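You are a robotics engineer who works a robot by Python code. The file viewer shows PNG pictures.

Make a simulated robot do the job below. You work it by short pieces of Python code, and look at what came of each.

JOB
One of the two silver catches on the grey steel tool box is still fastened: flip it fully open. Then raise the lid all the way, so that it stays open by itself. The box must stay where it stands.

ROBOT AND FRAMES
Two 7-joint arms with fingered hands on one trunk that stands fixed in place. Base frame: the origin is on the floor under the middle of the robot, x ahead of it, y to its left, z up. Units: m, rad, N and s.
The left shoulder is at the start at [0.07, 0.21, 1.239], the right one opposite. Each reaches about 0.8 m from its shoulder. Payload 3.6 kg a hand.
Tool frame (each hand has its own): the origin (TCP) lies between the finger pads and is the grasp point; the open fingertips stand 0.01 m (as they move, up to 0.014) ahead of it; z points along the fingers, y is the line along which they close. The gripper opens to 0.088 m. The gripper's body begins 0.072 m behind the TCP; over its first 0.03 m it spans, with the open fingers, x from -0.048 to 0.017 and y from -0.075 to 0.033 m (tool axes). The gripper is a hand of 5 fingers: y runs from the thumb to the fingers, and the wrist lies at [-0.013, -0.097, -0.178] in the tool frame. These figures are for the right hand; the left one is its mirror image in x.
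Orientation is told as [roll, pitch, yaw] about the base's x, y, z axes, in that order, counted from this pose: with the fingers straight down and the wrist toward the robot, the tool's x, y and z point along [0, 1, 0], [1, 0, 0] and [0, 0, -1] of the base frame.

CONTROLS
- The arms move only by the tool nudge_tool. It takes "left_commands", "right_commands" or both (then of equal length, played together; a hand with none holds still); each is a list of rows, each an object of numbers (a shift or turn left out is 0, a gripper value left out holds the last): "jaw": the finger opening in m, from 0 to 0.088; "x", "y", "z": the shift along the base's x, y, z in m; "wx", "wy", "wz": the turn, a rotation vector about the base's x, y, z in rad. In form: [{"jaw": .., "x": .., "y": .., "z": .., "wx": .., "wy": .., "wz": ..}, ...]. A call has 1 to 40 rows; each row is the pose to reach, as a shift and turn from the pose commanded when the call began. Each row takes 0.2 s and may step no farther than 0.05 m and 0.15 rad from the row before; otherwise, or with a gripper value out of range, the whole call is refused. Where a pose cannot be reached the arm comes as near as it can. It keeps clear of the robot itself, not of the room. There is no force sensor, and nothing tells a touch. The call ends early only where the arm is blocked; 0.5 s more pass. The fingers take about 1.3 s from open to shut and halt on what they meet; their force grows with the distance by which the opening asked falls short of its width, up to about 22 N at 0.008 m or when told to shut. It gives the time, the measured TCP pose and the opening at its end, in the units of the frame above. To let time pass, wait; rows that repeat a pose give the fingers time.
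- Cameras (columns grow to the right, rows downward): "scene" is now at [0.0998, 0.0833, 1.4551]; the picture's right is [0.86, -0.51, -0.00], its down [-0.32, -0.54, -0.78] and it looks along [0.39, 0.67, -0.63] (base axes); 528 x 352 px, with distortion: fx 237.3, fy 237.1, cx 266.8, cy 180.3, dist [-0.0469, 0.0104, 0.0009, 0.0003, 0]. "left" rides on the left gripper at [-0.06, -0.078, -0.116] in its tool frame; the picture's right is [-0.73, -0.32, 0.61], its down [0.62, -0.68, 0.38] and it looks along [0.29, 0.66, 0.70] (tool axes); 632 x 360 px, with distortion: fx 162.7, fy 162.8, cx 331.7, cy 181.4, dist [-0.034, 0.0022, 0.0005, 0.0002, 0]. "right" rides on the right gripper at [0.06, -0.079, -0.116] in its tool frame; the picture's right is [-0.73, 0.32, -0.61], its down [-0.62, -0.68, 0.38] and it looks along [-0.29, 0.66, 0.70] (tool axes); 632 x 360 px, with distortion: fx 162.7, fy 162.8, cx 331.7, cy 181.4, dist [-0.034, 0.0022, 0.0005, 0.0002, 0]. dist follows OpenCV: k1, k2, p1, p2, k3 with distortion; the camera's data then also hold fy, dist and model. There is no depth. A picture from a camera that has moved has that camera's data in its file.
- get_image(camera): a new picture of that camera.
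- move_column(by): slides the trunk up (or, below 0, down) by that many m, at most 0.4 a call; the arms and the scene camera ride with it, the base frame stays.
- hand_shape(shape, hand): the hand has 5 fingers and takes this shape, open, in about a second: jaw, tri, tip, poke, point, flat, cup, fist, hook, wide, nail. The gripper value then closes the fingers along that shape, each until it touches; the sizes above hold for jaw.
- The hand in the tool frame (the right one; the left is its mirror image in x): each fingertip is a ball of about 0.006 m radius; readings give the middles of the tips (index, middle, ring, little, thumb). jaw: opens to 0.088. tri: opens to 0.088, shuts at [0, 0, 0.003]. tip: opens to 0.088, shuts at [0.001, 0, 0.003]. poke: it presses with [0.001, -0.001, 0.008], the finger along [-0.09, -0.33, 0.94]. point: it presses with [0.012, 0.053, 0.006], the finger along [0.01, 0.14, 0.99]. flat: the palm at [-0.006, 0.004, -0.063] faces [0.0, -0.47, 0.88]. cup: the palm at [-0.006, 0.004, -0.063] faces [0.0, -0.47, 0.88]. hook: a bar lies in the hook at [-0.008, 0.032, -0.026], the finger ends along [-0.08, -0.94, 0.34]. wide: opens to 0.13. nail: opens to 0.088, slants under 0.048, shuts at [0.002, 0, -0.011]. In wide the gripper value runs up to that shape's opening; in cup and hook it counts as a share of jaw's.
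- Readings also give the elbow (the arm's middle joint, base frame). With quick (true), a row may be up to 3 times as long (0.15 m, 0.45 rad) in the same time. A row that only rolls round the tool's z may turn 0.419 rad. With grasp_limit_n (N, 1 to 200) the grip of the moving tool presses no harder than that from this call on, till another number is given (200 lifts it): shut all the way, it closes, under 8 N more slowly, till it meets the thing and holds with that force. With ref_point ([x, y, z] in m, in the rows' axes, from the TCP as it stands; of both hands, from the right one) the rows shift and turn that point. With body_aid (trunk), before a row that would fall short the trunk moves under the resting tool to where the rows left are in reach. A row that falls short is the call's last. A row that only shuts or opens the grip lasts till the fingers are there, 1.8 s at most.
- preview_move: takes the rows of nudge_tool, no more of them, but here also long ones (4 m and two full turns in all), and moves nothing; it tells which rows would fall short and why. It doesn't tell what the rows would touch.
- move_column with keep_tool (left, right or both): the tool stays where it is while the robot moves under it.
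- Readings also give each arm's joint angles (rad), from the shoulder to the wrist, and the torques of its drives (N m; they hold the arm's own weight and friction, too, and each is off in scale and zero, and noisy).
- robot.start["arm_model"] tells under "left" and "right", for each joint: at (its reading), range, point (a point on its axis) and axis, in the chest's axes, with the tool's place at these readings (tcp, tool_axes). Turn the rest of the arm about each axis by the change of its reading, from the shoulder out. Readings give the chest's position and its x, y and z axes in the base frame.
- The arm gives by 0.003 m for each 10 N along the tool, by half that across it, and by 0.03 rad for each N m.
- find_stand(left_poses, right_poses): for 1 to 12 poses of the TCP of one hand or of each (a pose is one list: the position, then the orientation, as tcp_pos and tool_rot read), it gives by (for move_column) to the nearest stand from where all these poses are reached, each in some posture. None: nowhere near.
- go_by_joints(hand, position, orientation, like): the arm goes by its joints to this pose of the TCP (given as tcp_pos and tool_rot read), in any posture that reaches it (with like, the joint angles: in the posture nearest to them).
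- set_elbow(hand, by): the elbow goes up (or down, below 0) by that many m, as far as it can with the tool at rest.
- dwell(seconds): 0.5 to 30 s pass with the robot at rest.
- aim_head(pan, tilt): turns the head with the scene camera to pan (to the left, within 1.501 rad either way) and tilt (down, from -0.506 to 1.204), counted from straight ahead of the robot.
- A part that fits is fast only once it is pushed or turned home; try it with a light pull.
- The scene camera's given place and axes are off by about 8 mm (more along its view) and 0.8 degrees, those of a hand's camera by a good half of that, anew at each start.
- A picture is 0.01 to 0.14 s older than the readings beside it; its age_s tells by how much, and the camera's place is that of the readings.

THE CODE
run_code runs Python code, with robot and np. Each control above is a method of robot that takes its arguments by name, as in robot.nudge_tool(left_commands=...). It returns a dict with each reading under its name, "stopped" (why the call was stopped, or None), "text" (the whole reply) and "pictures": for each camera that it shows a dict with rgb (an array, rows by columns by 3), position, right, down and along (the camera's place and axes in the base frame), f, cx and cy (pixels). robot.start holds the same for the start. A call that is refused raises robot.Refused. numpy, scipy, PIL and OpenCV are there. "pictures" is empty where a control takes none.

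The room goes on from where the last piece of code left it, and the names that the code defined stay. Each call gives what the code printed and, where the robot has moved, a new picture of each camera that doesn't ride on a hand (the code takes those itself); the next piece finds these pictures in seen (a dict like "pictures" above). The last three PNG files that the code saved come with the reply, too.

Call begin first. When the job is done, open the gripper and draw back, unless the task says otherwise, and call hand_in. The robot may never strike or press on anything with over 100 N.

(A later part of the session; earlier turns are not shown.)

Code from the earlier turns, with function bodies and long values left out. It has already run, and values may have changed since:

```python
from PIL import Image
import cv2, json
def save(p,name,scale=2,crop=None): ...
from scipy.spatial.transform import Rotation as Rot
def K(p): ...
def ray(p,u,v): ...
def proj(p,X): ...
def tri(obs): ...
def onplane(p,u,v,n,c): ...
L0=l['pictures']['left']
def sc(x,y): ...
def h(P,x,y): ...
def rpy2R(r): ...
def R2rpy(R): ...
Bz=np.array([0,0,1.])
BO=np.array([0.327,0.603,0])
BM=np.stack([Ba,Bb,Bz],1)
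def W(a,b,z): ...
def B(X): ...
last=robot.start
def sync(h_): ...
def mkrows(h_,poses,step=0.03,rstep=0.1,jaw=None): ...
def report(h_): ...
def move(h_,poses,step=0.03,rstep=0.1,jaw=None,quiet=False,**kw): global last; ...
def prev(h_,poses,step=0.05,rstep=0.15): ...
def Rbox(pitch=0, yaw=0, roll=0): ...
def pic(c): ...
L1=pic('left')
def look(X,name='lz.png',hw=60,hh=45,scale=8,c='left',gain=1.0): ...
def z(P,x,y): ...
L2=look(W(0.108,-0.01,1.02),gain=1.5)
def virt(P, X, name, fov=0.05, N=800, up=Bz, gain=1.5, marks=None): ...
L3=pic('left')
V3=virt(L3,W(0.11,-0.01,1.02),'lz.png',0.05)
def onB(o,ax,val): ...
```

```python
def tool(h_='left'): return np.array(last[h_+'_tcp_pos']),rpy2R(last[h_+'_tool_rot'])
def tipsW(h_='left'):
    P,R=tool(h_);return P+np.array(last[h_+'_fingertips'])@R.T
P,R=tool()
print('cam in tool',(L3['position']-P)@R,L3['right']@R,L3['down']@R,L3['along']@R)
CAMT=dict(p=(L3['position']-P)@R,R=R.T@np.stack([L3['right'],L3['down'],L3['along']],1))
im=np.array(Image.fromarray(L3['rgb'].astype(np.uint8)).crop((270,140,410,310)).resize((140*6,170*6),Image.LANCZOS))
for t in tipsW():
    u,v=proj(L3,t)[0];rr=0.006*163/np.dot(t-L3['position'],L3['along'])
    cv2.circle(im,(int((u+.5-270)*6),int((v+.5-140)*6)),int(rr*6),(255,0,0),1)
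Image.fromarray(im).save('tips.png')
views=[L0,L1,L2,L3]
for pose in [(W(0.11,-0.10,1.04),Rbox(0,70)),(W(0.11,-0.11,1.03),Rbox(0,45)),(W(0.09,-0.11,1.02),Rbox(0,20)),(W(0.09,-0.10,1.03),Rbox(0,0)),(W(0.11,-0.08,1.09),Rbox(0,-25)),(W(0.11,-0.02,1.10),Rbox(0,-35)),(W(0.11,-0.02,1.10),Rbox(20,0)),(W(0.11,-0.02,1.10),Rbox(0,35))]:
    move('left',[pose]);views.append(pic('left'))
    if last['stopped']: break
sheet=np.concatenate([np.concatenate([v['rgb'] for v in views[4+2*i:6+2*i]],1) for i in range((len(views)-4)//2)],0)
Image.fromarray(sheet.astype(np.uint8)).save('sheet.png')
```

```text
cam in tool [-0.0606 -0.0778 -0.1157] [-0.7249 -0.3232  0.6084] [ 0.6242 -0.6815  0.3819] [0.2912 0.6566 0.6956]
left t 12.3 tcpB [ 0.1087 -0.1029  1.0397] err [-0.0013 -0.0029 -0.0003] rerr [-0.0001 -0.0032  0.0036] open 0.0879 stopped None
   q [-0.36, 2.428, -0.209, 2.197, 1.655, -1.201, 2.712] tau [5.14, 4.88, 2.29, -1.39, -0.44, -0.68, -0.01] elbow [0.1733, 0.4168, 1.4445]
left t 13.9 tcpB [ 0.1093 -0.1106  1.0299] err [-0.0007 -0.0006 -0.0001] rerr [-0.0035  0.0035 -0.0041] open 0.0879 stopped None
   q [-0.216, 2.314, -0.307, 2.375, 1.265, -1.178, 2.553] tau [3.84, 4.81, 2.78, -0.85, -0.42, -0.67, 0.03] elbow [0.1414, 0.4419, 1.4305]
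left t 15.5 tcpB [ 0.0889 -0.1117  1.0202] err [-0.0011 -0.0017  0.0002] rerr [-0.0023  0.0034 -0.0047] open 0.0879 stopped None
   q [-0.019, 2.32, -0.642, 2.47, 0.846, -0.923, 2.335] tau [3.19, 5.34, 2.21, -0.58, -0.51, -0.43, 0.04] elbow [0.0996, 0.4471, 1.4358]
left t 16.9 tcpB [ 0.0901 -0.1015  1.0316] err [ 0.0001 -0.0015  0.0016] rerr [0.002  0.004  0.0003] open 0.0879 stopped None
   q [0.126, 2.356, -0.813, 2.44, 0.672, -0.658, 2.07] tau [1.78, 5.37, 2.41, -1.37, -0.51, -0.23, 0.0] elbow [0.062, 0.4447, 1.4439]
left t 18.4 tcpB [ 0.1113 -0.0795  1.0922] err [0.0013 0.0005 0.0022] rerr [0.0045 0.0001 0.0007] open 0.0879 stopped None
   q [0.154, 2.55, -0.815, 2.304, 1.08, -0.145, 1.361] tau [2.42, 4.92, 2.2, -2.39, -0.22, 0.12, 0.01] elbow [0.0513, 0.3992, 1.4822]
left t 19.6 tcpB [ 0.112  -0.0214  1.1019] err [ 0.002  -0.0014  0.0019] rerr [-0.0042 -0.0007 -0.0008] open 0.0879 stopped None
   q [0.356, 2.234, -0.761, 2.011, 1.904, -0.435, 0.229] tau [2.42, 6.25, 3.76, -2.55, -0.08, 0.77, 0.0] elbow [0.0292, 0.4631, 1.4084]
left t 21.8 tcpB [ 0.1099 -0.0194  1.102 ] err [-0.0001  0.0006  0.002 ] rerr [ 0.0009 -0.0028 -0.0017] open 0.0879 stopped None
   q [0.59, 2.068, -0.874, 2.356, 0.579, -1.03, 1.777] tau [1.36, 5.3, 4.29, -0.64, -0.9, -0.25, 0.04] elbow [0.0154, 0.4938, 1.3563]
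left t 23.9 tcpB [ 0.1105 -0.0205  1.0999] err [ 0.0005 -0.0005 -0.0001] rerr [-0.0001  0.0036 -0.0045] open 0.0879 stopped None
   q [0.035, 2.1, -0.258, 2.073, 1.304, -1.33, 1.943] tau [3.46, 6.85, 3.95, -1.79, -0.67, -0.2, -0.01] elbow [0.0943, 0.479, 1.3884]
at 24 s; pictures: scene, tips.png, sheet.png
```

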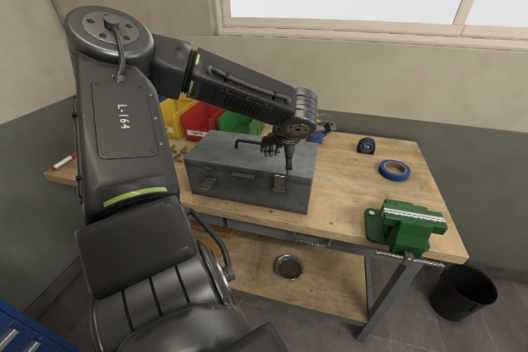

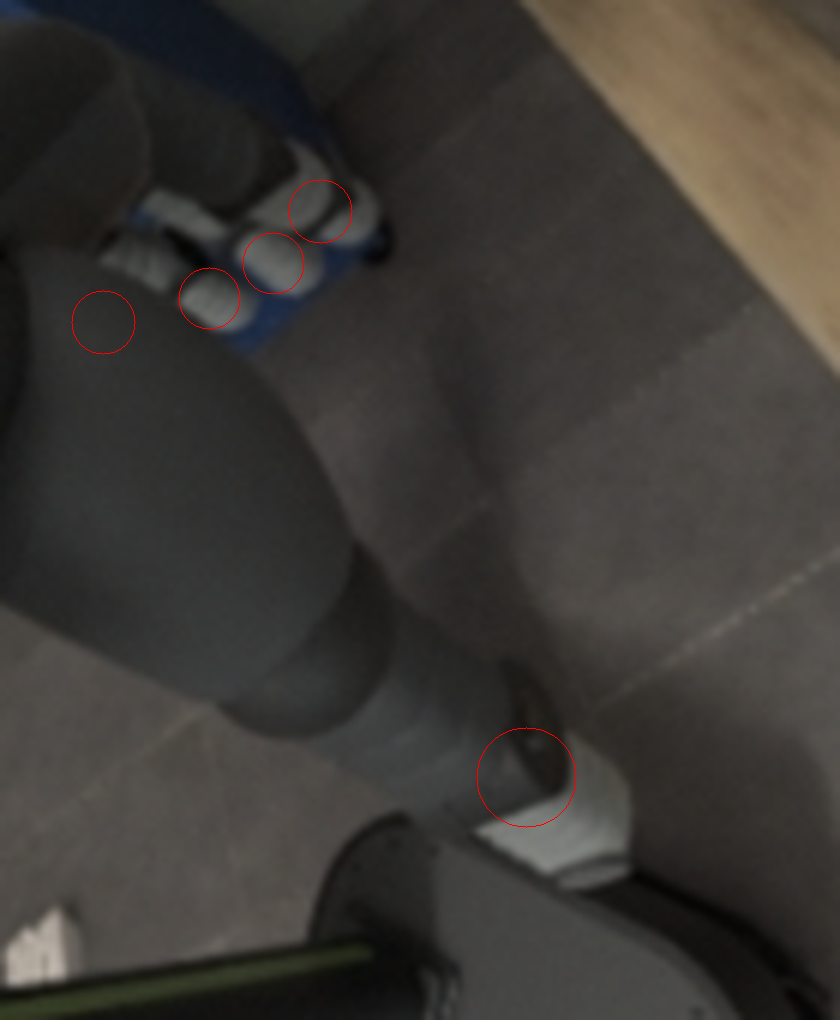

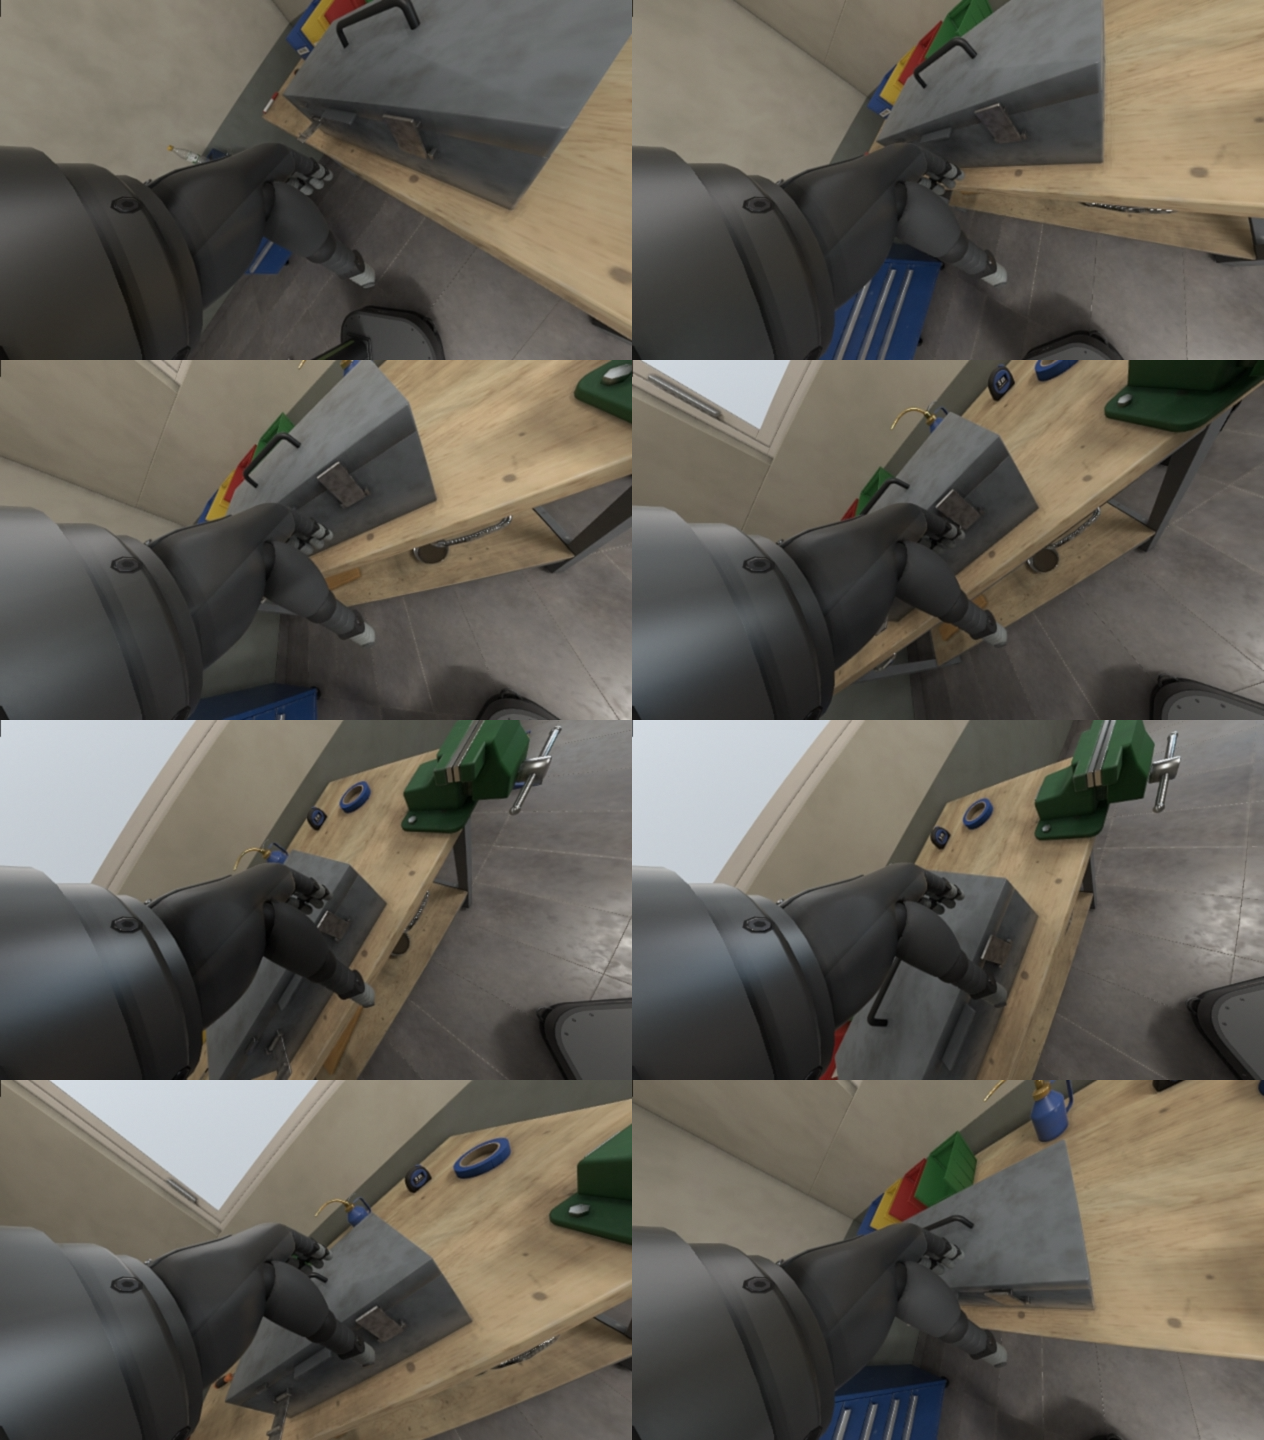

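```python
from scipy.optimize import least_squares
# SIFT on upright virtual views + ortho views
sift=cv2.SIFT_create(contrastThreshold=0.012)
handmask=np.ones((360,632),np.uint8)*255
cv2.fillPoly(handmask,[np.array([[0,135],[150,165],[280,135],[342,165],[340,195],[325,205],[382,260],[382,295],[340,292],[265,250],[215,305],[205,360],[0,360]])],0)
feats=[]
for v in views:
    g=cv2.cvtColor(v['rgb'].astype(np.uint8),cv2.COLOR_RGB2GRAY);g=cv2.resize(g,None,fx=2,fy=2,interpolation=cv2.INTER_CUBIC)
    k,d=sift.detectAndCompute(g,cv2.resize(handmask,None,fx=2,fy=2,interpolation=cv2.INTER_NEAREST))
    feats.append((np.array([[(q.pt[0]-.25+.5)/2-.5,(q.pt[1]-.25+.5)/2-.5] for q in k]),d))
bf=cv2.BFMatcher();pairs=[]
for i in range(len(views)):
    for j in range(i+1,len(views)):
        for m,n in bf.knnMatch(feats[i][1],feats[j][1],k=2):
            if m.distance<0.75*n.distance:
                a_=feats[i][0][m.queryIdx];b_=feats[j][0][m.trainIdx]
                X,e=tri([(views[i],*a_),(views[j],*b_)])
                D=(X-views[i]['position'])@views[i]['along']
                if D>0.05 and e[0]<0.008+0.012*D: pairs.append((i,j,a_,b_))
print(len(pairs))
def nrm(v,uv):
    x=cv2.undistortPointsIter(np.array([[uv]],float),K(v),np.array(v['dist'],float),None,None,(3,100,1e-9))[0,0];x=np.r_[x,1];return x/np.linalg.norm(x)
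I=np.array([q[0] for q in pairs]);J=np.array([q[1] for q in pairs])
DA=np.array([nrm(views[q[0]],q[2]) for q in pairs]);DB=np.array([nrm(views[q[1]],q[3]) for q in pairs])
VR=np.array([np.stack([v['right'],v['down'],v['along']],1) for v in views]);VP=np.array([v['position'] for v in views])
nv=len(views)
def res(x,per=True):
    dR=Rot.from_rotvec(x[3:6]).as_matrix();pv=x[6:].reshape(nv,6)
    Rr=Rot.from_rotvec(pv[:,3:]).as_matrix()@VR@dR;Pp=VP+VR@x[:3]+pv[:,:3]
    a=np.einsum('nij,nj->ni',Rr[I],DA);b=np.einsum('nij,nj->ni',Rr[J],DB);t=Pp[J]-Pp[I];t/=np.linalg.norm(t,axis=1)[:,None]
    na=np.cross(t,a);nb=np.cross(t,b)
    e=np.sum(na*b,1)/np.sqrt(np.sum(na**2,1)+np.sum(nb**2,1))*163/0.4
    e=np.sign(e)*np.sqrt(2*np.log1p(e**2/2))
    return np.r_[e,x[:3]/0.006,x[3:6]/0.01,(pv[:,:3]/0.0007).ravel(),(pv[:,3:]/0.002).ravel()]
sol=least_squares(res,np.zeros(6+6*nv),x_scale=0.003)
print(sol.x[:6],np.sqrt(np.diag(np.linalg.inv(sol.jac.T@sol.jac)))[:6],'tool frame',CAMT['R']@sol.x[:3])
print(np.median(np.abs(res(np.zeros(6+6*nv))[:len(I)])),np.median(np.abs(sol.fun[:len(I)])));print(sol.x[6:].reshape(nv,6))
```

```text
3179
[-0.0054 -0.0018  0.0054  0.0038 -0.0041 -0.002 ] [0.0014 0.0009 0.0014 0.0023 0.0017 0.0025] tool frame [ 0.0043  0.0065 -0.0003]
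1.0582751225285456 0.39844573695311375
[[-0.0001 -0.0004 -0.0002  0.0002 -0.0013  0.0001]
 [-0.0007  0.0001 -0.     -0.0007  0.001  -0.003 ]
 [-0.0002  0.0009  0.0001  0.0007  0.0006 -0.0008]
 [-0.     -0.0005  0.0002 -0.0009  0.0001 -0.0003]
 [-0.      0.0002 -0.0006 -0.0008  0.0007  0.0016]
 [ 0.0002  0.0001  0.0002 -0.0001 -0.0024 -0.0005]
 [-0.0005  0.0002  0.0004  0.0011  0.0003  0.    ]
 [ 0.      0.0004  0.0003 -0.0008 -0.0002  0.0003]
 [-0.0003  0.0002  0.0007 -0.0005  0.0014  0.0004]
 [ 0.0003 -0.0004 -0.0014 -0.0009  0.0001  0.0011]
 [ 0.0004 -0.0005  0.0004  0.0007 -0.0004 -0.0007]
 [ 0.001  -0.0002 -0.0002  0.0016 -0.      0.0019]]
at 24 s; pictures: none, as the robot has not moved
```

```python
CAL=sol.x[:6].copy()
def fix(P,pv=None):
    if 'raw' not in P: P['raw']=(np.array(P['position']),np.stack([P['right'],P['down'],P['along']],1))
    p0,R0_=P['raw'];Rr=R0_@Rot.from_rotvec(CAL[3:]).as_matrix();pp=p0+R0_@CAL[:3]
    if pv is not None: Rr=Rot.from_rotvec(pv[3:]).as_matrix()@Rr;pp=pp+pv[:3]
    P['position']=pp;P['right'],P['down'],P['along']=Rr.T;return P
for v,pv in zip(views,sol.x[6:].reshape(nv,6)): fix(v,pv)
def pic(c):
    P=robot.get_image(camera=c)['pictures'][c]
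    return fix(P) if c=='left' else P
def tipsimg(P,name,box=(270,140,410,310),s=6,gain=1.5):
    im=np.array(Image.fromarray(P['rgb'].astype(np.uint8)).crop(box).resize(((box[2]-box[0])*s,(box[3]-box[1])*s),Image.LANCZOS))
    im=np.clip(255*(im/255.)**(1/gain),0,255).astype(np.uint8)
    for t in tipsW():
        u,v=proj(P,t)[0];rr=0.006*163/np.dot(t-P['position'],P['along'])
        cv2.circle(im,(int((u+.5-box[0])*s),int((v+.5-box[1])*s)),int(rr*s),(255,0,0),1)
    Image.fromarray(im).save(name)
tipsimg(pic('left'),'tips.png')
# V3 pixel -> L3 pixel
def v2s(V,P,x,y):
    o,d=ray(V,x,y);p0,R0_=P['raw'];Q=dict(P);Q['position']=p0;Q['right'],Q['down'],Q['along']=R0_.T
    return (P,*proj(Q,o+d*0.1)[0])
def v3(x,y): return v2s(V3,L3,x,y)
for nm,o in [('TFR',[h(L1,836,257),h(L2,926,439),(views[4],566,128),(views[5],471,63),(views[6],409,43)]),('TBR',[h(L1,715,177),h(L2,709,232),(views[7],315,52),(views[11],432,60)]),('ctopR',[z(L1,503,262),z(L2,538,356),v3(536,280)]),('ctopL',[z(L1,374,365),z(L2,315,465),v3(441,128)]),('pinR',[z(L1,625,362),z(L2,705,295),v3(515,627)]),
 ('hookR',[z(L2,522,282),v3(590,346)]),('BFR',[h(L1,869,347),h(L2,931,488),h(L3,1078,516)]),('knot2',[h(L1,787,423),h(L2,810,580),h(L3,843,349)]),('TFL',[h(L1,502,531),h(L3,593,66),(views[10],226,320)]),
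 ('tabR',[z(L1,212,603),h(L2,664,645),v3(305,75)]),('openTipR',[h(L1,617,553),h(L3,612,198)])]:
    X,e=tri(o);print(nm,B(X),e)
for nm,q in [('top outer',(523,281)),('top inner',(550,276)),('hook top at plate',(540,356)),('hook top end',(592,346)),('keeper end',(598,368)),('keeper bottom',(590,400)),('plate bottom',(492,615))]:
    print(nm,onB(v3(*q),0,0.122))
for q in [(590,195),(700,335),(795,445),(500,85)]: print('lid edge',onB(v3(*q),2,1.046))
```

```text
TFR [0.1947 0.0072 1.0474] [0.0007, 0.0002, 0.0011, 0.0018, 0.001]
TBR [0.1905 0.197  1.0532] [0.002, 0.0014, 0.0034, 0.0019]
ctopR [ 0.1203 -0.0063  1.0502] [0.0002, 0.0002, 0.0002]
ctopL [ 0.0903 -0.0057  1.0496] [0.0001, 0.0006, 0.0005]
pinR [ 0.1251 -0.0044  0.995 ] [0.0008, 0.0016, 0.0014]
hookR [0.1188 0.0018 1.0391] [0.0003, 0.0003]
BFR [0.1927 0.0065 0.9035] [0.0007, 0.001, 0.0015]
knot2 [ 0.0807 -0.0088  0.9029] [0.0003, 0.0004, 0.0004]
TFL [-0.2056  0.0044  1.0492] [0.0011, 0.0011, 0.0005]
tabR [ 0.0306 -0.0119  1.0292] [0.0003, 0.0004, 0.0002]
openTipR [-0.1061 -0.059   0.9954] [0.0003, 0.0003]
top outer [ 0.122  -0.0084  1.052 ]
top inner [ 0.122  -0.0059  1.0521]
hook top at plate [ 0.122  -0.0057  1.0424]
hook top end [ 0.122  -0.0003  1.0424]
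keeper end [0.122  0.0008 1.0392]
keeper bottom [0.122  0.0007 1.0347]
plate bottom [ 0.122  -0.0073  0.9969]
lid edge [0.1022 0.0075 1.046 ]
lid edge [0.1268 0.0078 1.046 ]
lid edge [0.1412 0.0087 1.046 ]
lid edge [0.0748 0.0067 1.046 ]
at 24 s; pictures: tips.png
```

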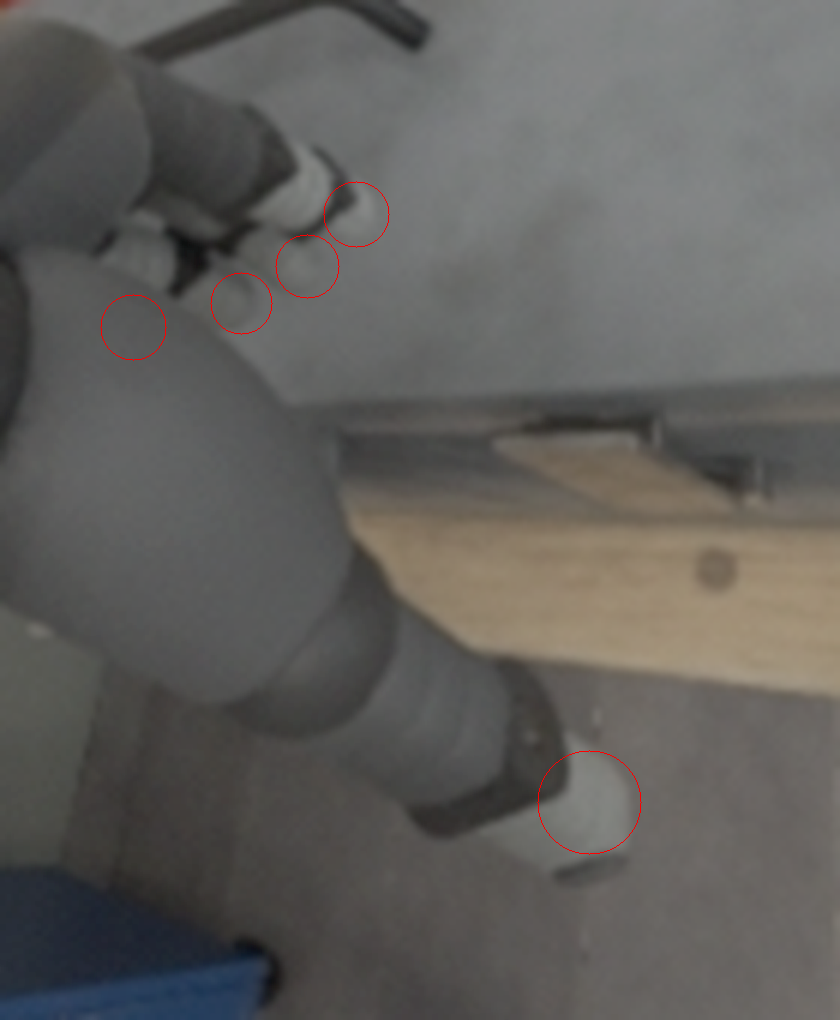

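```python
BO=W(-0.0055,0.0058,0)
yawb=np.radians(44.8)
Bb=np.array([np.cos(yawb),np.sin(yawb),0]);Ba=np.array([np.sin(yawb),-np.cos(yawb),0]);BM=np.stack([Ba,Bb,Bz],1)
def boxw(a0,a1,b0,b1,z0,z1):
    s=[[W(a0,b0,zz),W(a1,b0,zz),W(a1,b1,zz),W(a0,b1,zz),W(a0,b0,zz)] for zz in(z0,z1)]
    return s+[[W(a,b,z0),W(a,b,z1)] for a in(a0,a1) for b in(b0,b1)]
marks=boxw(0.095,0.125,-0.014,-0.011,0.993,1.05)+[[W(a,0,zz) for a in np.linspace(-.2,.2,20)] for zz in(1.048,1.023)]+boxw(-0.035,0.035,-0.018,0,1.026,1.031)
ims=[virt(views[i],W(0.08,-0.01,1.02),None,0.07,600,marks=marks)['drawn'] for i in(3,4,5,9)]
Image.fromarray(np.concatenate([np.concatenate(ims[:2],1),np.concatenate(ims[2:],1)],0)).save('a.png')
Vs=[virt(views[i],W(-0.11,-0.03,1.0),None,0.06,600) for i in(3,4,8,10)]
ims=[v['drawn'] for v in Vs]
Image.fromarray(np.concatenate([np.concatenate(ims[:2],1),np.concatenate(ims[2:],1)],0)).save('b.png')
```

```text
at 24 s; pictures: a.png, b.png
```

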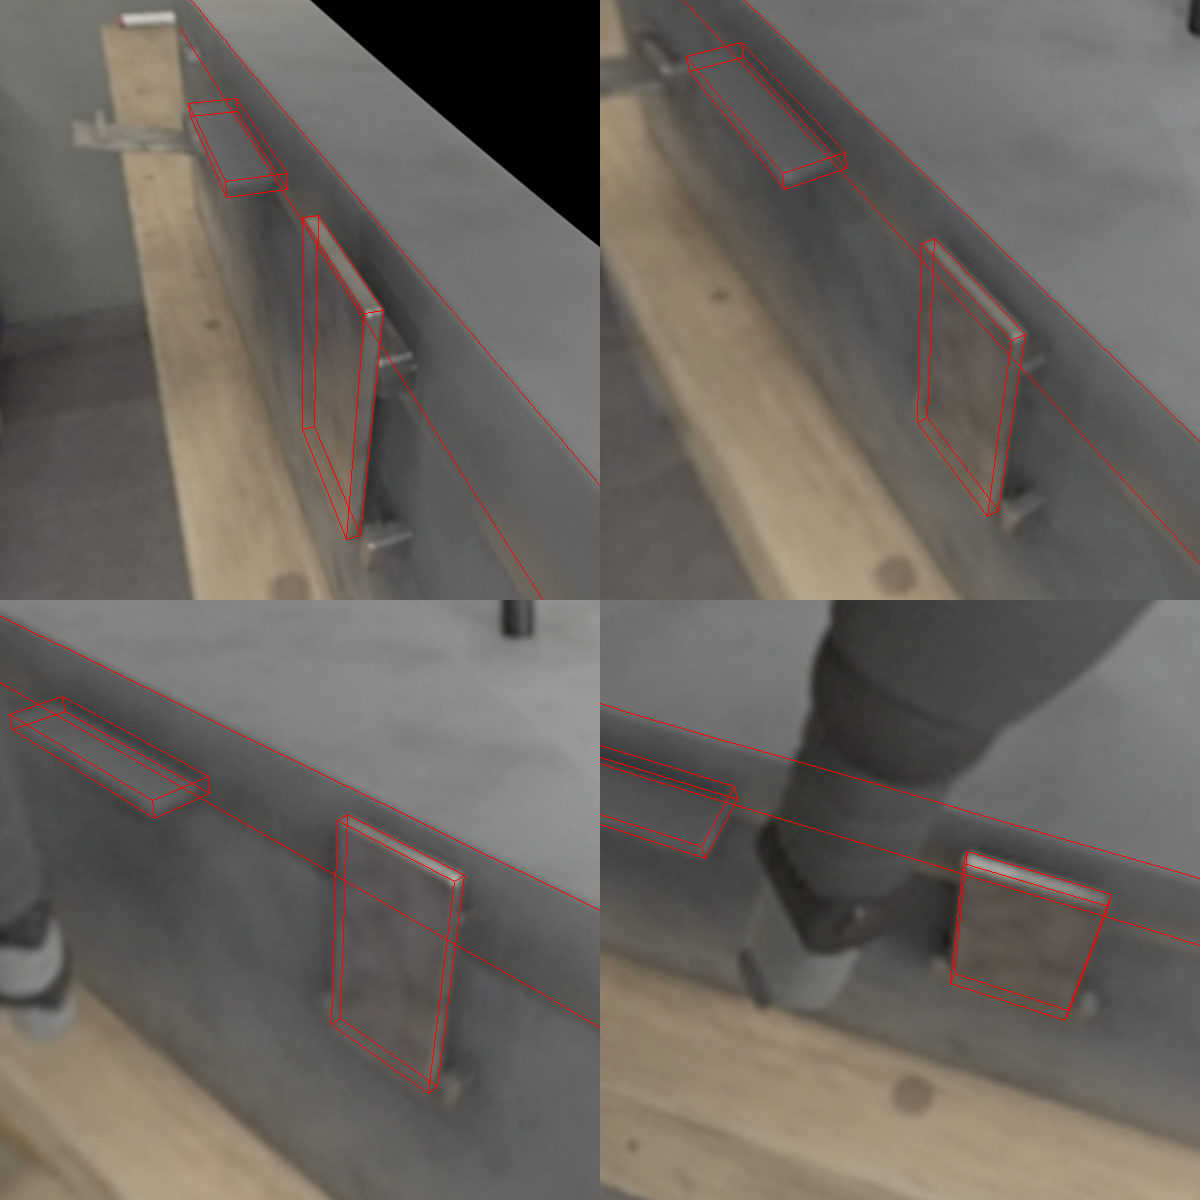

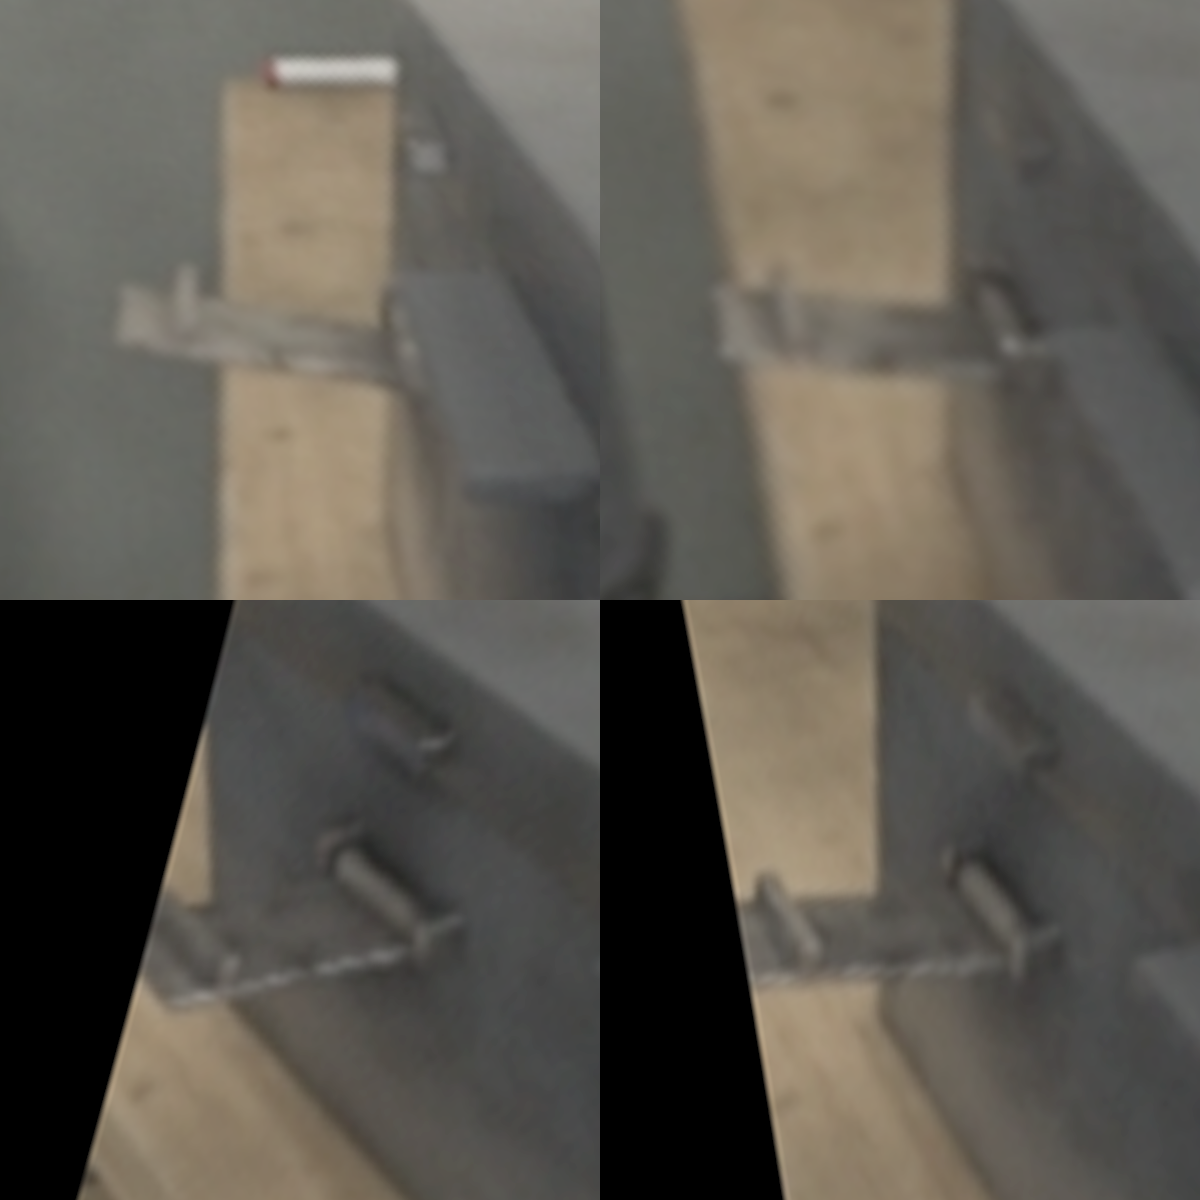

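```python
move('left',[(W(0.11,-0.01,1.10),Rbox(10,0))])
last=robot.hand_shape(shape='poke',hand='left');print(last['text'])
report('left')
P=pic('left');tipsimg(P,'tips.png',(250,120,420,300),5);save(P,'l.png')
```

```text
left t 25.8 tcpB [ 0.1085 -0.0112  1.1007] err [-0.0015 -0.0012  0.0007] rerr [-0.0015  0.002  -0.0006] open 0.0879 stopped None
   q [0.319, 2.182, -0.67, 2.192, 0.918, -0.815, 1.649] tau [2.69, 6.71, 3.89, -1.49, -0.69, 0.02, 0.01] elbow [0.0399, 0.4716, 1.3994]
clock: 27.4
left_tcp_pos: [0.3959, 0.5259, 1.1008]
left_tool_rot: [0.002, -0.177, 0.783]
left_opening: 0.0002
left_shape: poke
left_fingertips: [[-0.0018, -0.0017, 0.0014], [0.0084, -0.003, -0.0353], [0.0207, -0.0058, -0.0399], [0.0314, -0.0069, -0.0457], [-0.0126, 0.004, -0.0297]]
left_joint angles: [0.319, 2.182, -0.67, 2.192, 0.918, -0.815, 1.651]
left_joint torques: [2.51, 6.61, 3.99, -1.78, -0.56, -0.09, 0.0]
left_elbow: [0.0399, 0.4716, 1.3994]
right_tcp_pos: [0.4089, 0.0449, 1.3821]
right_tool_rot: [-0.001, 0.002, 0.0]
right_opening: 0.0879
right_shape: jaw
right_fingertips: [[0.0046, 0.049, 0.0021], [-0.0092, 0.0502, 0.0033], [-0.0226, 0.0503, -0.0006], [-0.0362, 0.0478, -0.0159], [0.0005, -0.0503, 0.0008]]
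right_joint angles: [2.733, 0.178, -1.864, 1.553, -1.052, 1.41, -1.887]
right_joint torques: [8.32, 2.83, 3.07, -4.67, -0.43, -0.12, -0.03]
right_elbow: [0.1987, -0.2367, 1.5165]
trunk travel left (down, up): [-0.775, 0.165]
chest position: [0.0009, 0.0015, 1.2402]
chest axes: [[1.0, 0.0, -0.0015], [0.0, 1.0, -0.0016], [0.0015, 0.0016, 1.0]]
head pan, tilt: [1.038, 0.677]
left t 27.4 tcpB [ 0.1087 -0.0113  1.1008] err [-0.0013 -0.0013  0.0008] rerr [0.0025 0.002  0.0014] open 0.0002 stopped None
   q [0.319, 2.182, -0.67, 2.192, 0.918, -0.815, 1.651] tau [2.51, 6.61, 3.99, -1.78, -0.56, -0.09, 0.0] elbow [0.0399, 0.4716, 1.3994]
at 27 s; pictures: scene, tips.png, l.png
```

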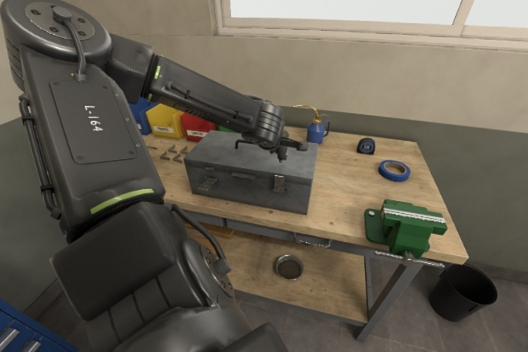

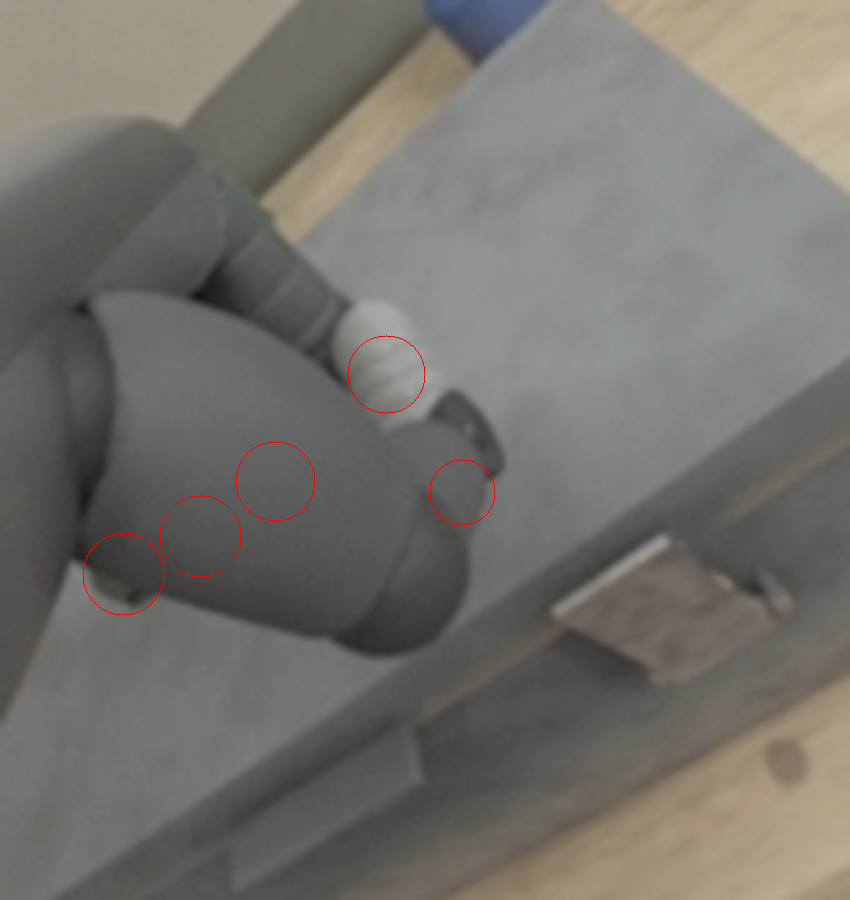

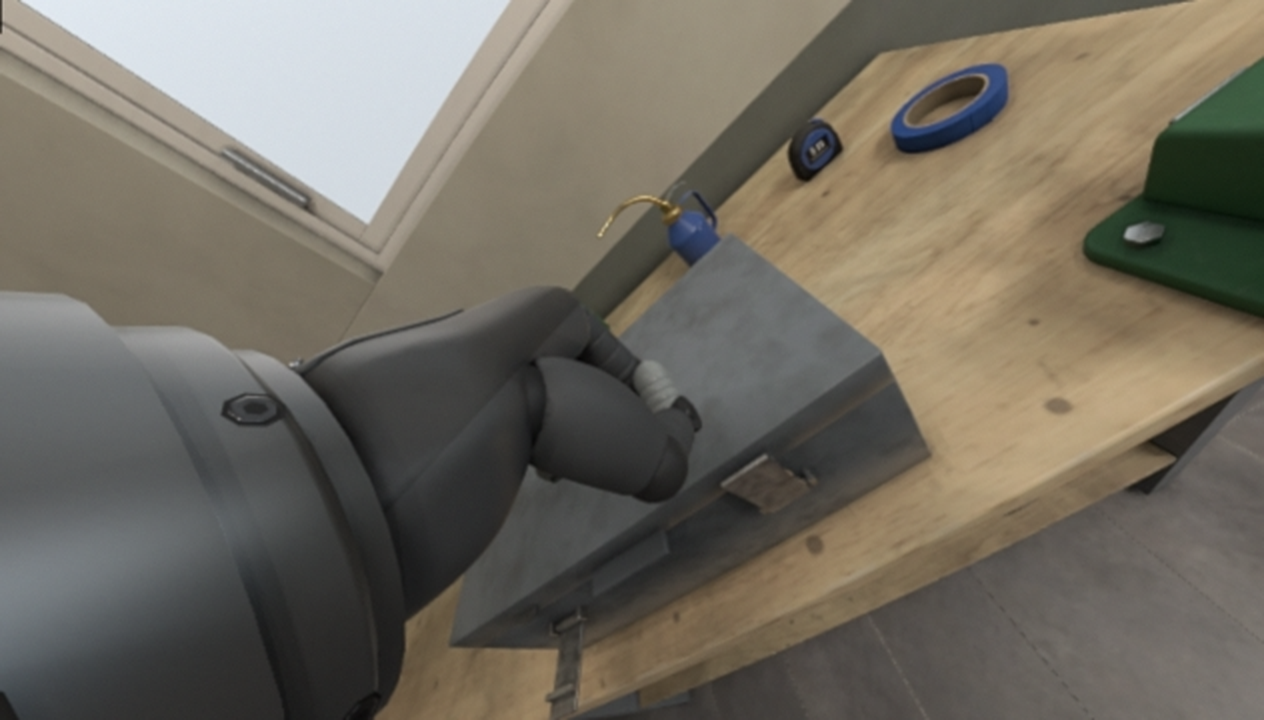

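```python
TIP=np.array(last['left_fingertips'][0])
def tp(a,b,zz,R): return (W(a,b,zz)-R@TIP,R)
Rk=Rbox(12,0)
def st(): print('   tipB',B(tipsW()[0]),'tip in tool',last['left_fingertips'][0])
move('left',[tp(0.11,-0.005,1.062,Rk)],step=0.012);st()
move('left',[tp(0.11,-0.005,1.056,Rk)],step=0.003);st()
P=pic('left')
virt(P,W(0.11,-0.01,1.04),'a.png',0.06,700,marks=marks+[[tipsW()[0]]]);
S=pic('scene');save(S,'s.png',8,(230,130,330,220))
```

```text
left t 28.9 tcpB [ 0.1072 -0.0047  1.0666] err [-0.001  -0.0011  0.0029] rerr [-0.0014  0.002  -0.0005] open 0.0002 stopped None
   q [0.321, 2.077, -0.742, 2.187, 0.719, -0.853, 1.752] tau [2.92, 6.45, 4.26, -1.01, -0.73, -0.2, 0.06] elbow [0.0497, 0.4851, 1.3688]
   tipB [ 0.109  -0.004   1.0643] tip in tool [-0.0018, 0.0002, 0.0024]
left t 29.7 tcpB [ 0.1074 -0.005   1.0594] err [-0.0008 -0.0013  0.0017] rerr [-0.0014  0.002  -0.0005] open 0.0002 stopped None
   q [0.321, 2.063, -0.756, 2.187, 0.696, -0.857, 1.765] tau [2.78, 6.3, 3.85, -0.72, -0.74, -0.17, 0.05] elbow [0.0502, 0.49, 1.3693]
   tipB [ 0.1092 -0.0043  1.0571] tip in tool [-0.0018, 0.0002, 0.0024]
at 30 s; pictures: scene, a.png, s.png
```

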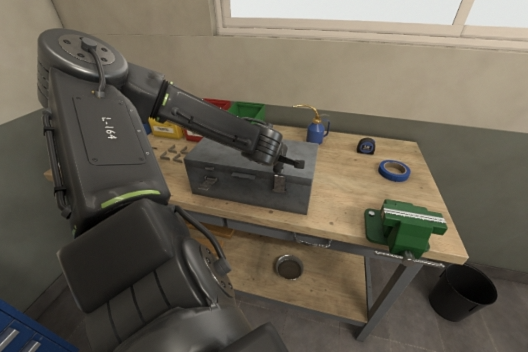

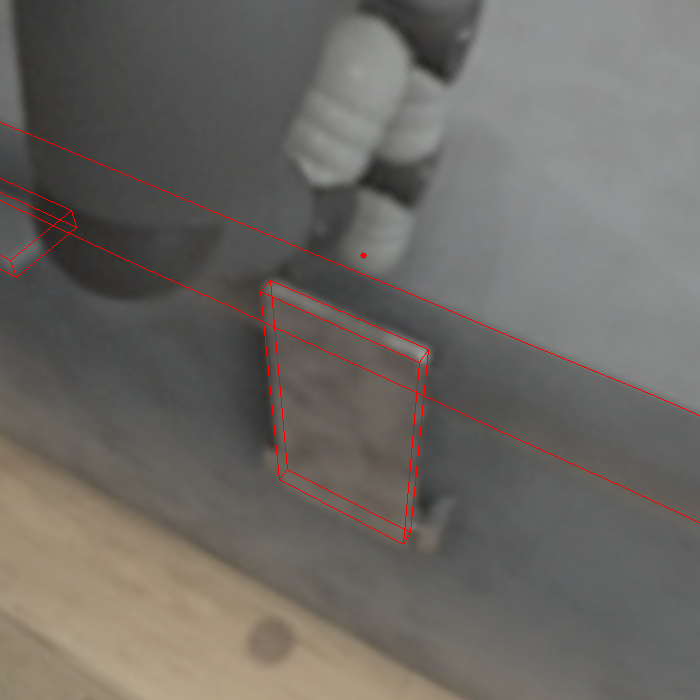

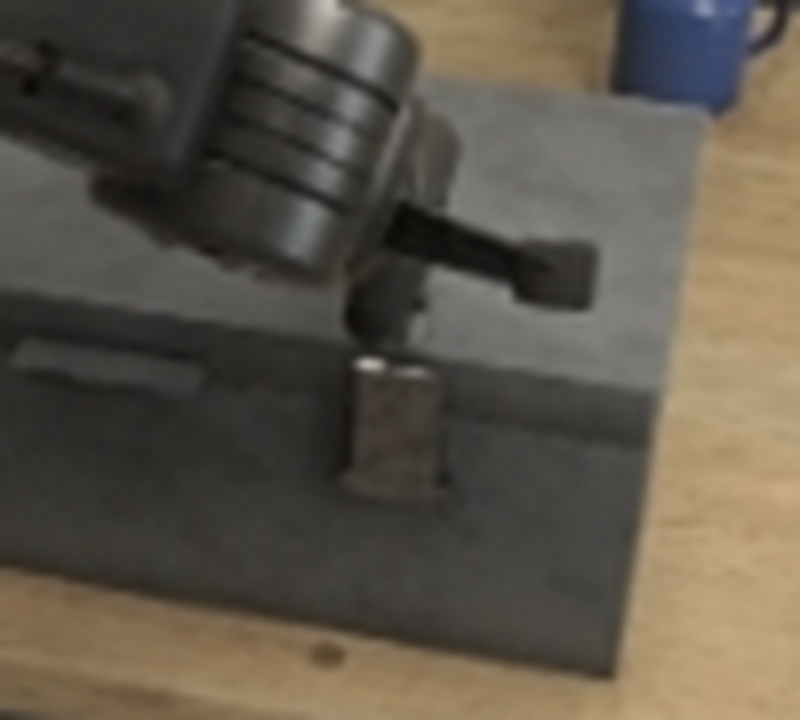

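```python
TIP=np.array(last['left_fingertips'][0])
def show(X=None,fov=0.06,name='a.png',mk=True):
    P=pic('left')
    virt(P,W(0.11,-0.02,1.03) if X is None else X,name,fov,700,marks=(marks if mk else [])+[[tipsW()[0]]]);return P
move('left',[tp(0.11,-0.0055,1.051,Rk)],step=0.002);st()
move('left',[tp(0.11,-0.0065,1.0475,Rk)],step=0.002);st()
P=show()
```

```text
left t 30.7 tcpB [ 0.1088 -0.0067  1.056 ] err [ 0.0006 -0.0005  0.0027] rerr [ 0.0006  0.002  -0.0005] open 0.0002 stopped None
   q [0.325, 2.058, -0.764, 2.196, 0.677, -0.866, 1.778] tau [1.81, 5.8, 2.94, -0.49, -0.12, -0.38, -0.04] elbow [0.0524, 0.4913, 1.3635]
   tipB [ 0.1113 -0.0048  1.0536] tip in tool [-0.0025, 0.0013, 0.0027]
left t 31.4 tcpB [ 0.1077 -0.0067  1.0558] err [-0.0005  0.0005  0.006 ] rerr [ 0.0056  0.001  -0.0007] open 0.0002 stopped None
   q [0.325, 2.051, -0.766, 2.194, 0.668, -0.867, 1.782] tau [-0.2, 4.34, 1.43, 0.39, 0.75, 0.03, -0.09] elbow [0.0524, 0.4917, 1.3657]
   tipB [ 0.1102 -0.0059  1.0528] tip in tool [-0.0026, 0.0001, 0.0031]
at 31 s; pictures: scene, a.png
```

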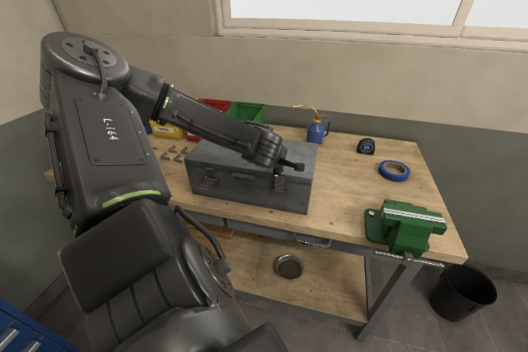

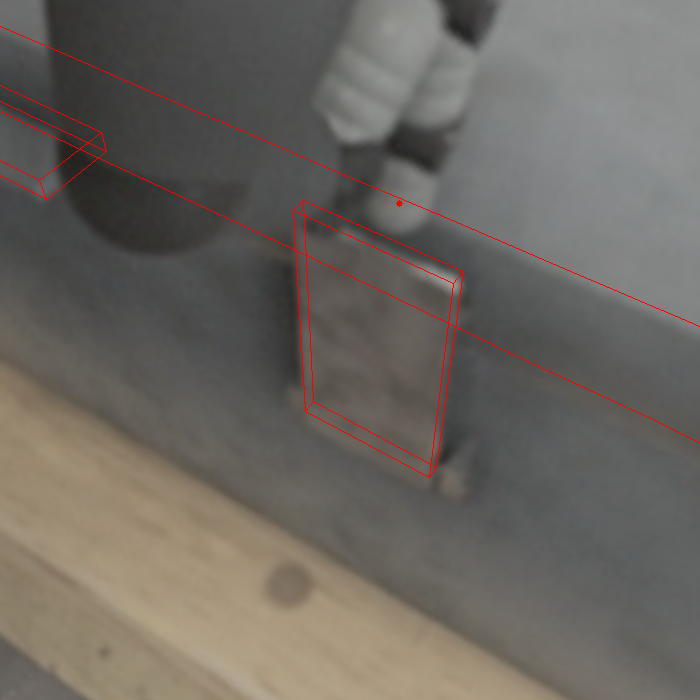

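```python
move('left',[tp(0.11,-0.0135,1.0475,Rk)],step=0.0015);st()
P=show()
```

```text
left t 33.0 tcpB [ 0.1097 -0.0132  1.0568] err [0.0015 0.001  0.007 ] rerr [ 0.0086 -0.0029  0.0005] open 0.0002 stopped None
   q [0.339, 2.063, -0.785, 2.222, 0.648, -0.876, 1.808] tau [-0.71, 4.19, -0.21, 1.53, 1.77, 0.11, -0.15] elbow [0.0461, 0.4899, 1.3682]
   tipB [ 0.1102 -0.0065  1.0543] tip in tool [-0.0005, 0.006, 0.0039]
at 33 s; pictures: scene, a.png
```

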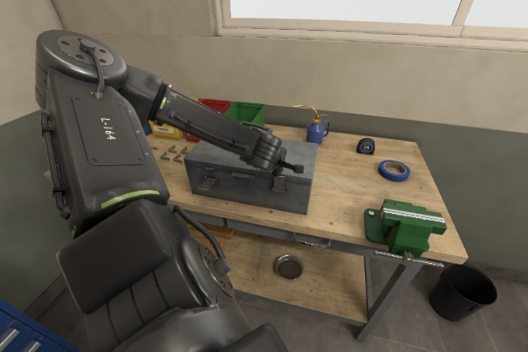

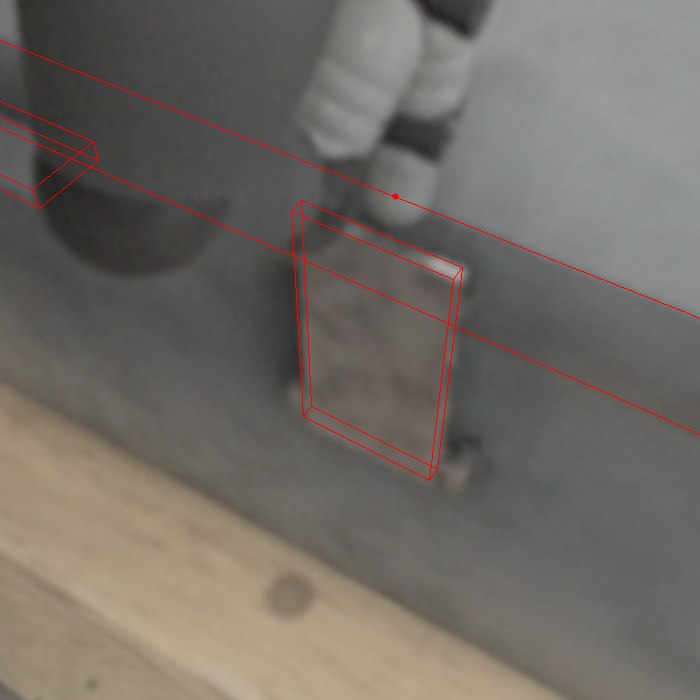

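```python
AM=robot.start['arm_model']
def fk(q,h_='left'):
    m=AM[h_];R=np.eye(3);t=np.zeros(3);pts=[];axs=[]
    for i in range(7):
        p=R@np.array(m['point'][i])+t;a=R@np.array(m['axis'][i]);a/=np.linalg.norm(a);pts.append(p);axs.append(a)
        Ri=Rot.from_rotvec(a*(q[i]-m['at'][i])).as_matrix();R=Ri@R;t=Ri@(t-p)+p
    return R@np.array(m['tcp'])+t,R@np.array(m['tool_axes']).T,np.array(pts),np.array(axs)
def force(tau0,h_='left',tau=None):
    q=last[h_+'_joint angles'];P,R,pts,axs=fk(q,h_)
    Jv=np.cross(axs,P-pts);d=np.array(last[h_+'_joint torques'] if tau is None else tau)-np.array(tau0)
    F,res_,_,_=np.linalg.lstsq(Jv,-d,rcond=None)
    print('   force on hand (a,b,z)',(F@BM).round(1),'resid',(Jv@F+d).round(2))
print(fk(last['left_joint angles'])[0]+last['chest position'],last['left_tcp_pos'])
tau0=[2.78,6.3,3.85,-0.72,-0.74,-0.17,0.05]
force(tau0,tau=[1.81,5.8,2.94,-0.49,-0.12,-0.38,-0.04]);force(tau0,tau=[-0.2,4.34,1.43,0.39,0.75,0.03,-0.09]);force(tau0)
R_=pic('right');save(R_,'r.png')
```

```text
[0.3938 0.5224 1.0588] [0.3952, 0.5239, 1.0568]
   force on hand (a,b,z) [0.9 0.7 2.1] resid [-0.07 -0.03  0.16 -0.06  0.33 -0.11 -0.04]
   force on hand (a,b,z) [0.8 1.5 7.2] resid [-0.38  0.13  0.38 -0.16  0.64  0.12 -0.04]
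   force on hand (a,b,z) [2.9 6.5 7.3] resid [ 0.08  0.07  0.08 -0.29  1.07  0.38  0.01]
at 33 s; pictures: r.png
```

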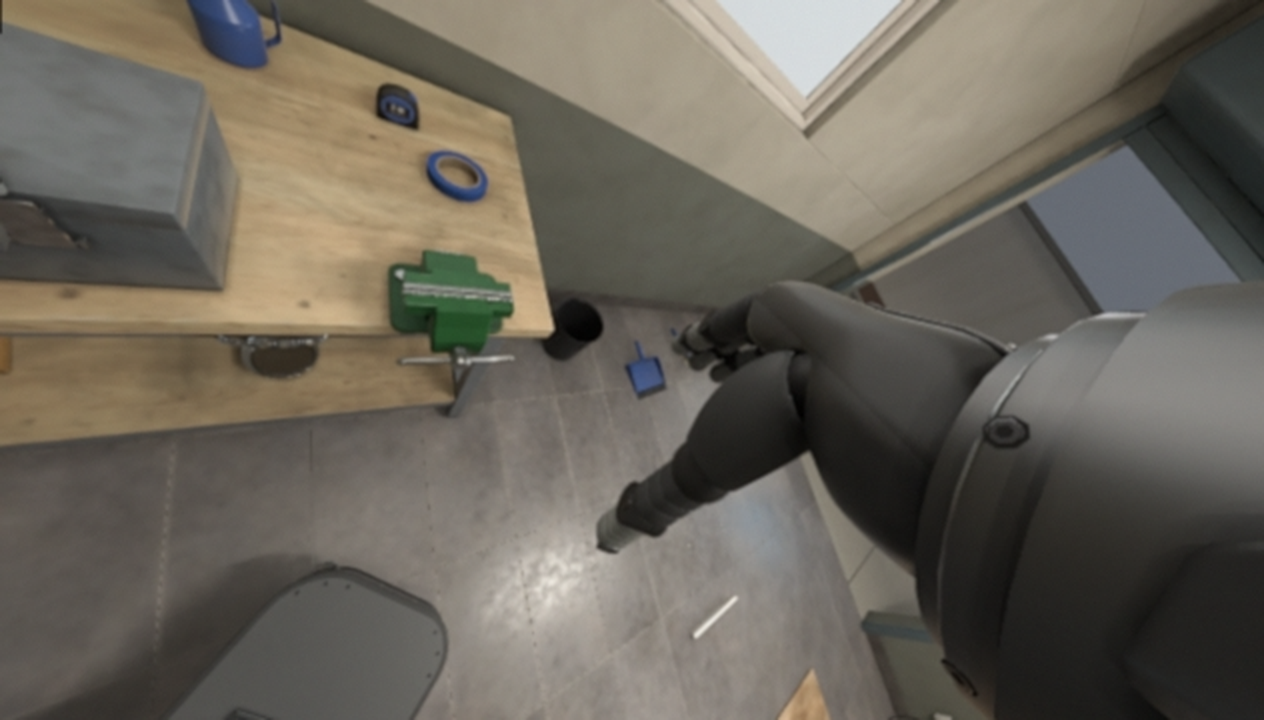

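```python
move('left',[tp(0.11,-0.0175,1.0475,Rk)],step=0.0015);st();force(tau0)
P=show()
```

```text
left t 34.1 tcpB [ 0.1089 -0.0186  1.0529] err [ 0.0007 -0.0004  0.0031] rerr [-0.0024  0.002   0.0015] open 0.0002 stopped None
   q [0.34, 2.065, -0.796, 2.236, 0.646, -0.881, 1.815] tau [1.93, 6.25, 2.91, -0.35, -0.27, -0.12, -0.01] elbow [0.0461, 0.4899, 1.3682]
   tipB [ 0.1109 -0.0215  1.0523] tip in tool [-0.002, -0.0029, 0.0]
   force on hand (a,b,z) [1.4 1.8 1. ] resid [-0.1   0.09  0.05 -0.06  0.15  0.21  0.01]
at 34 s; pictures: scene, a.png
```

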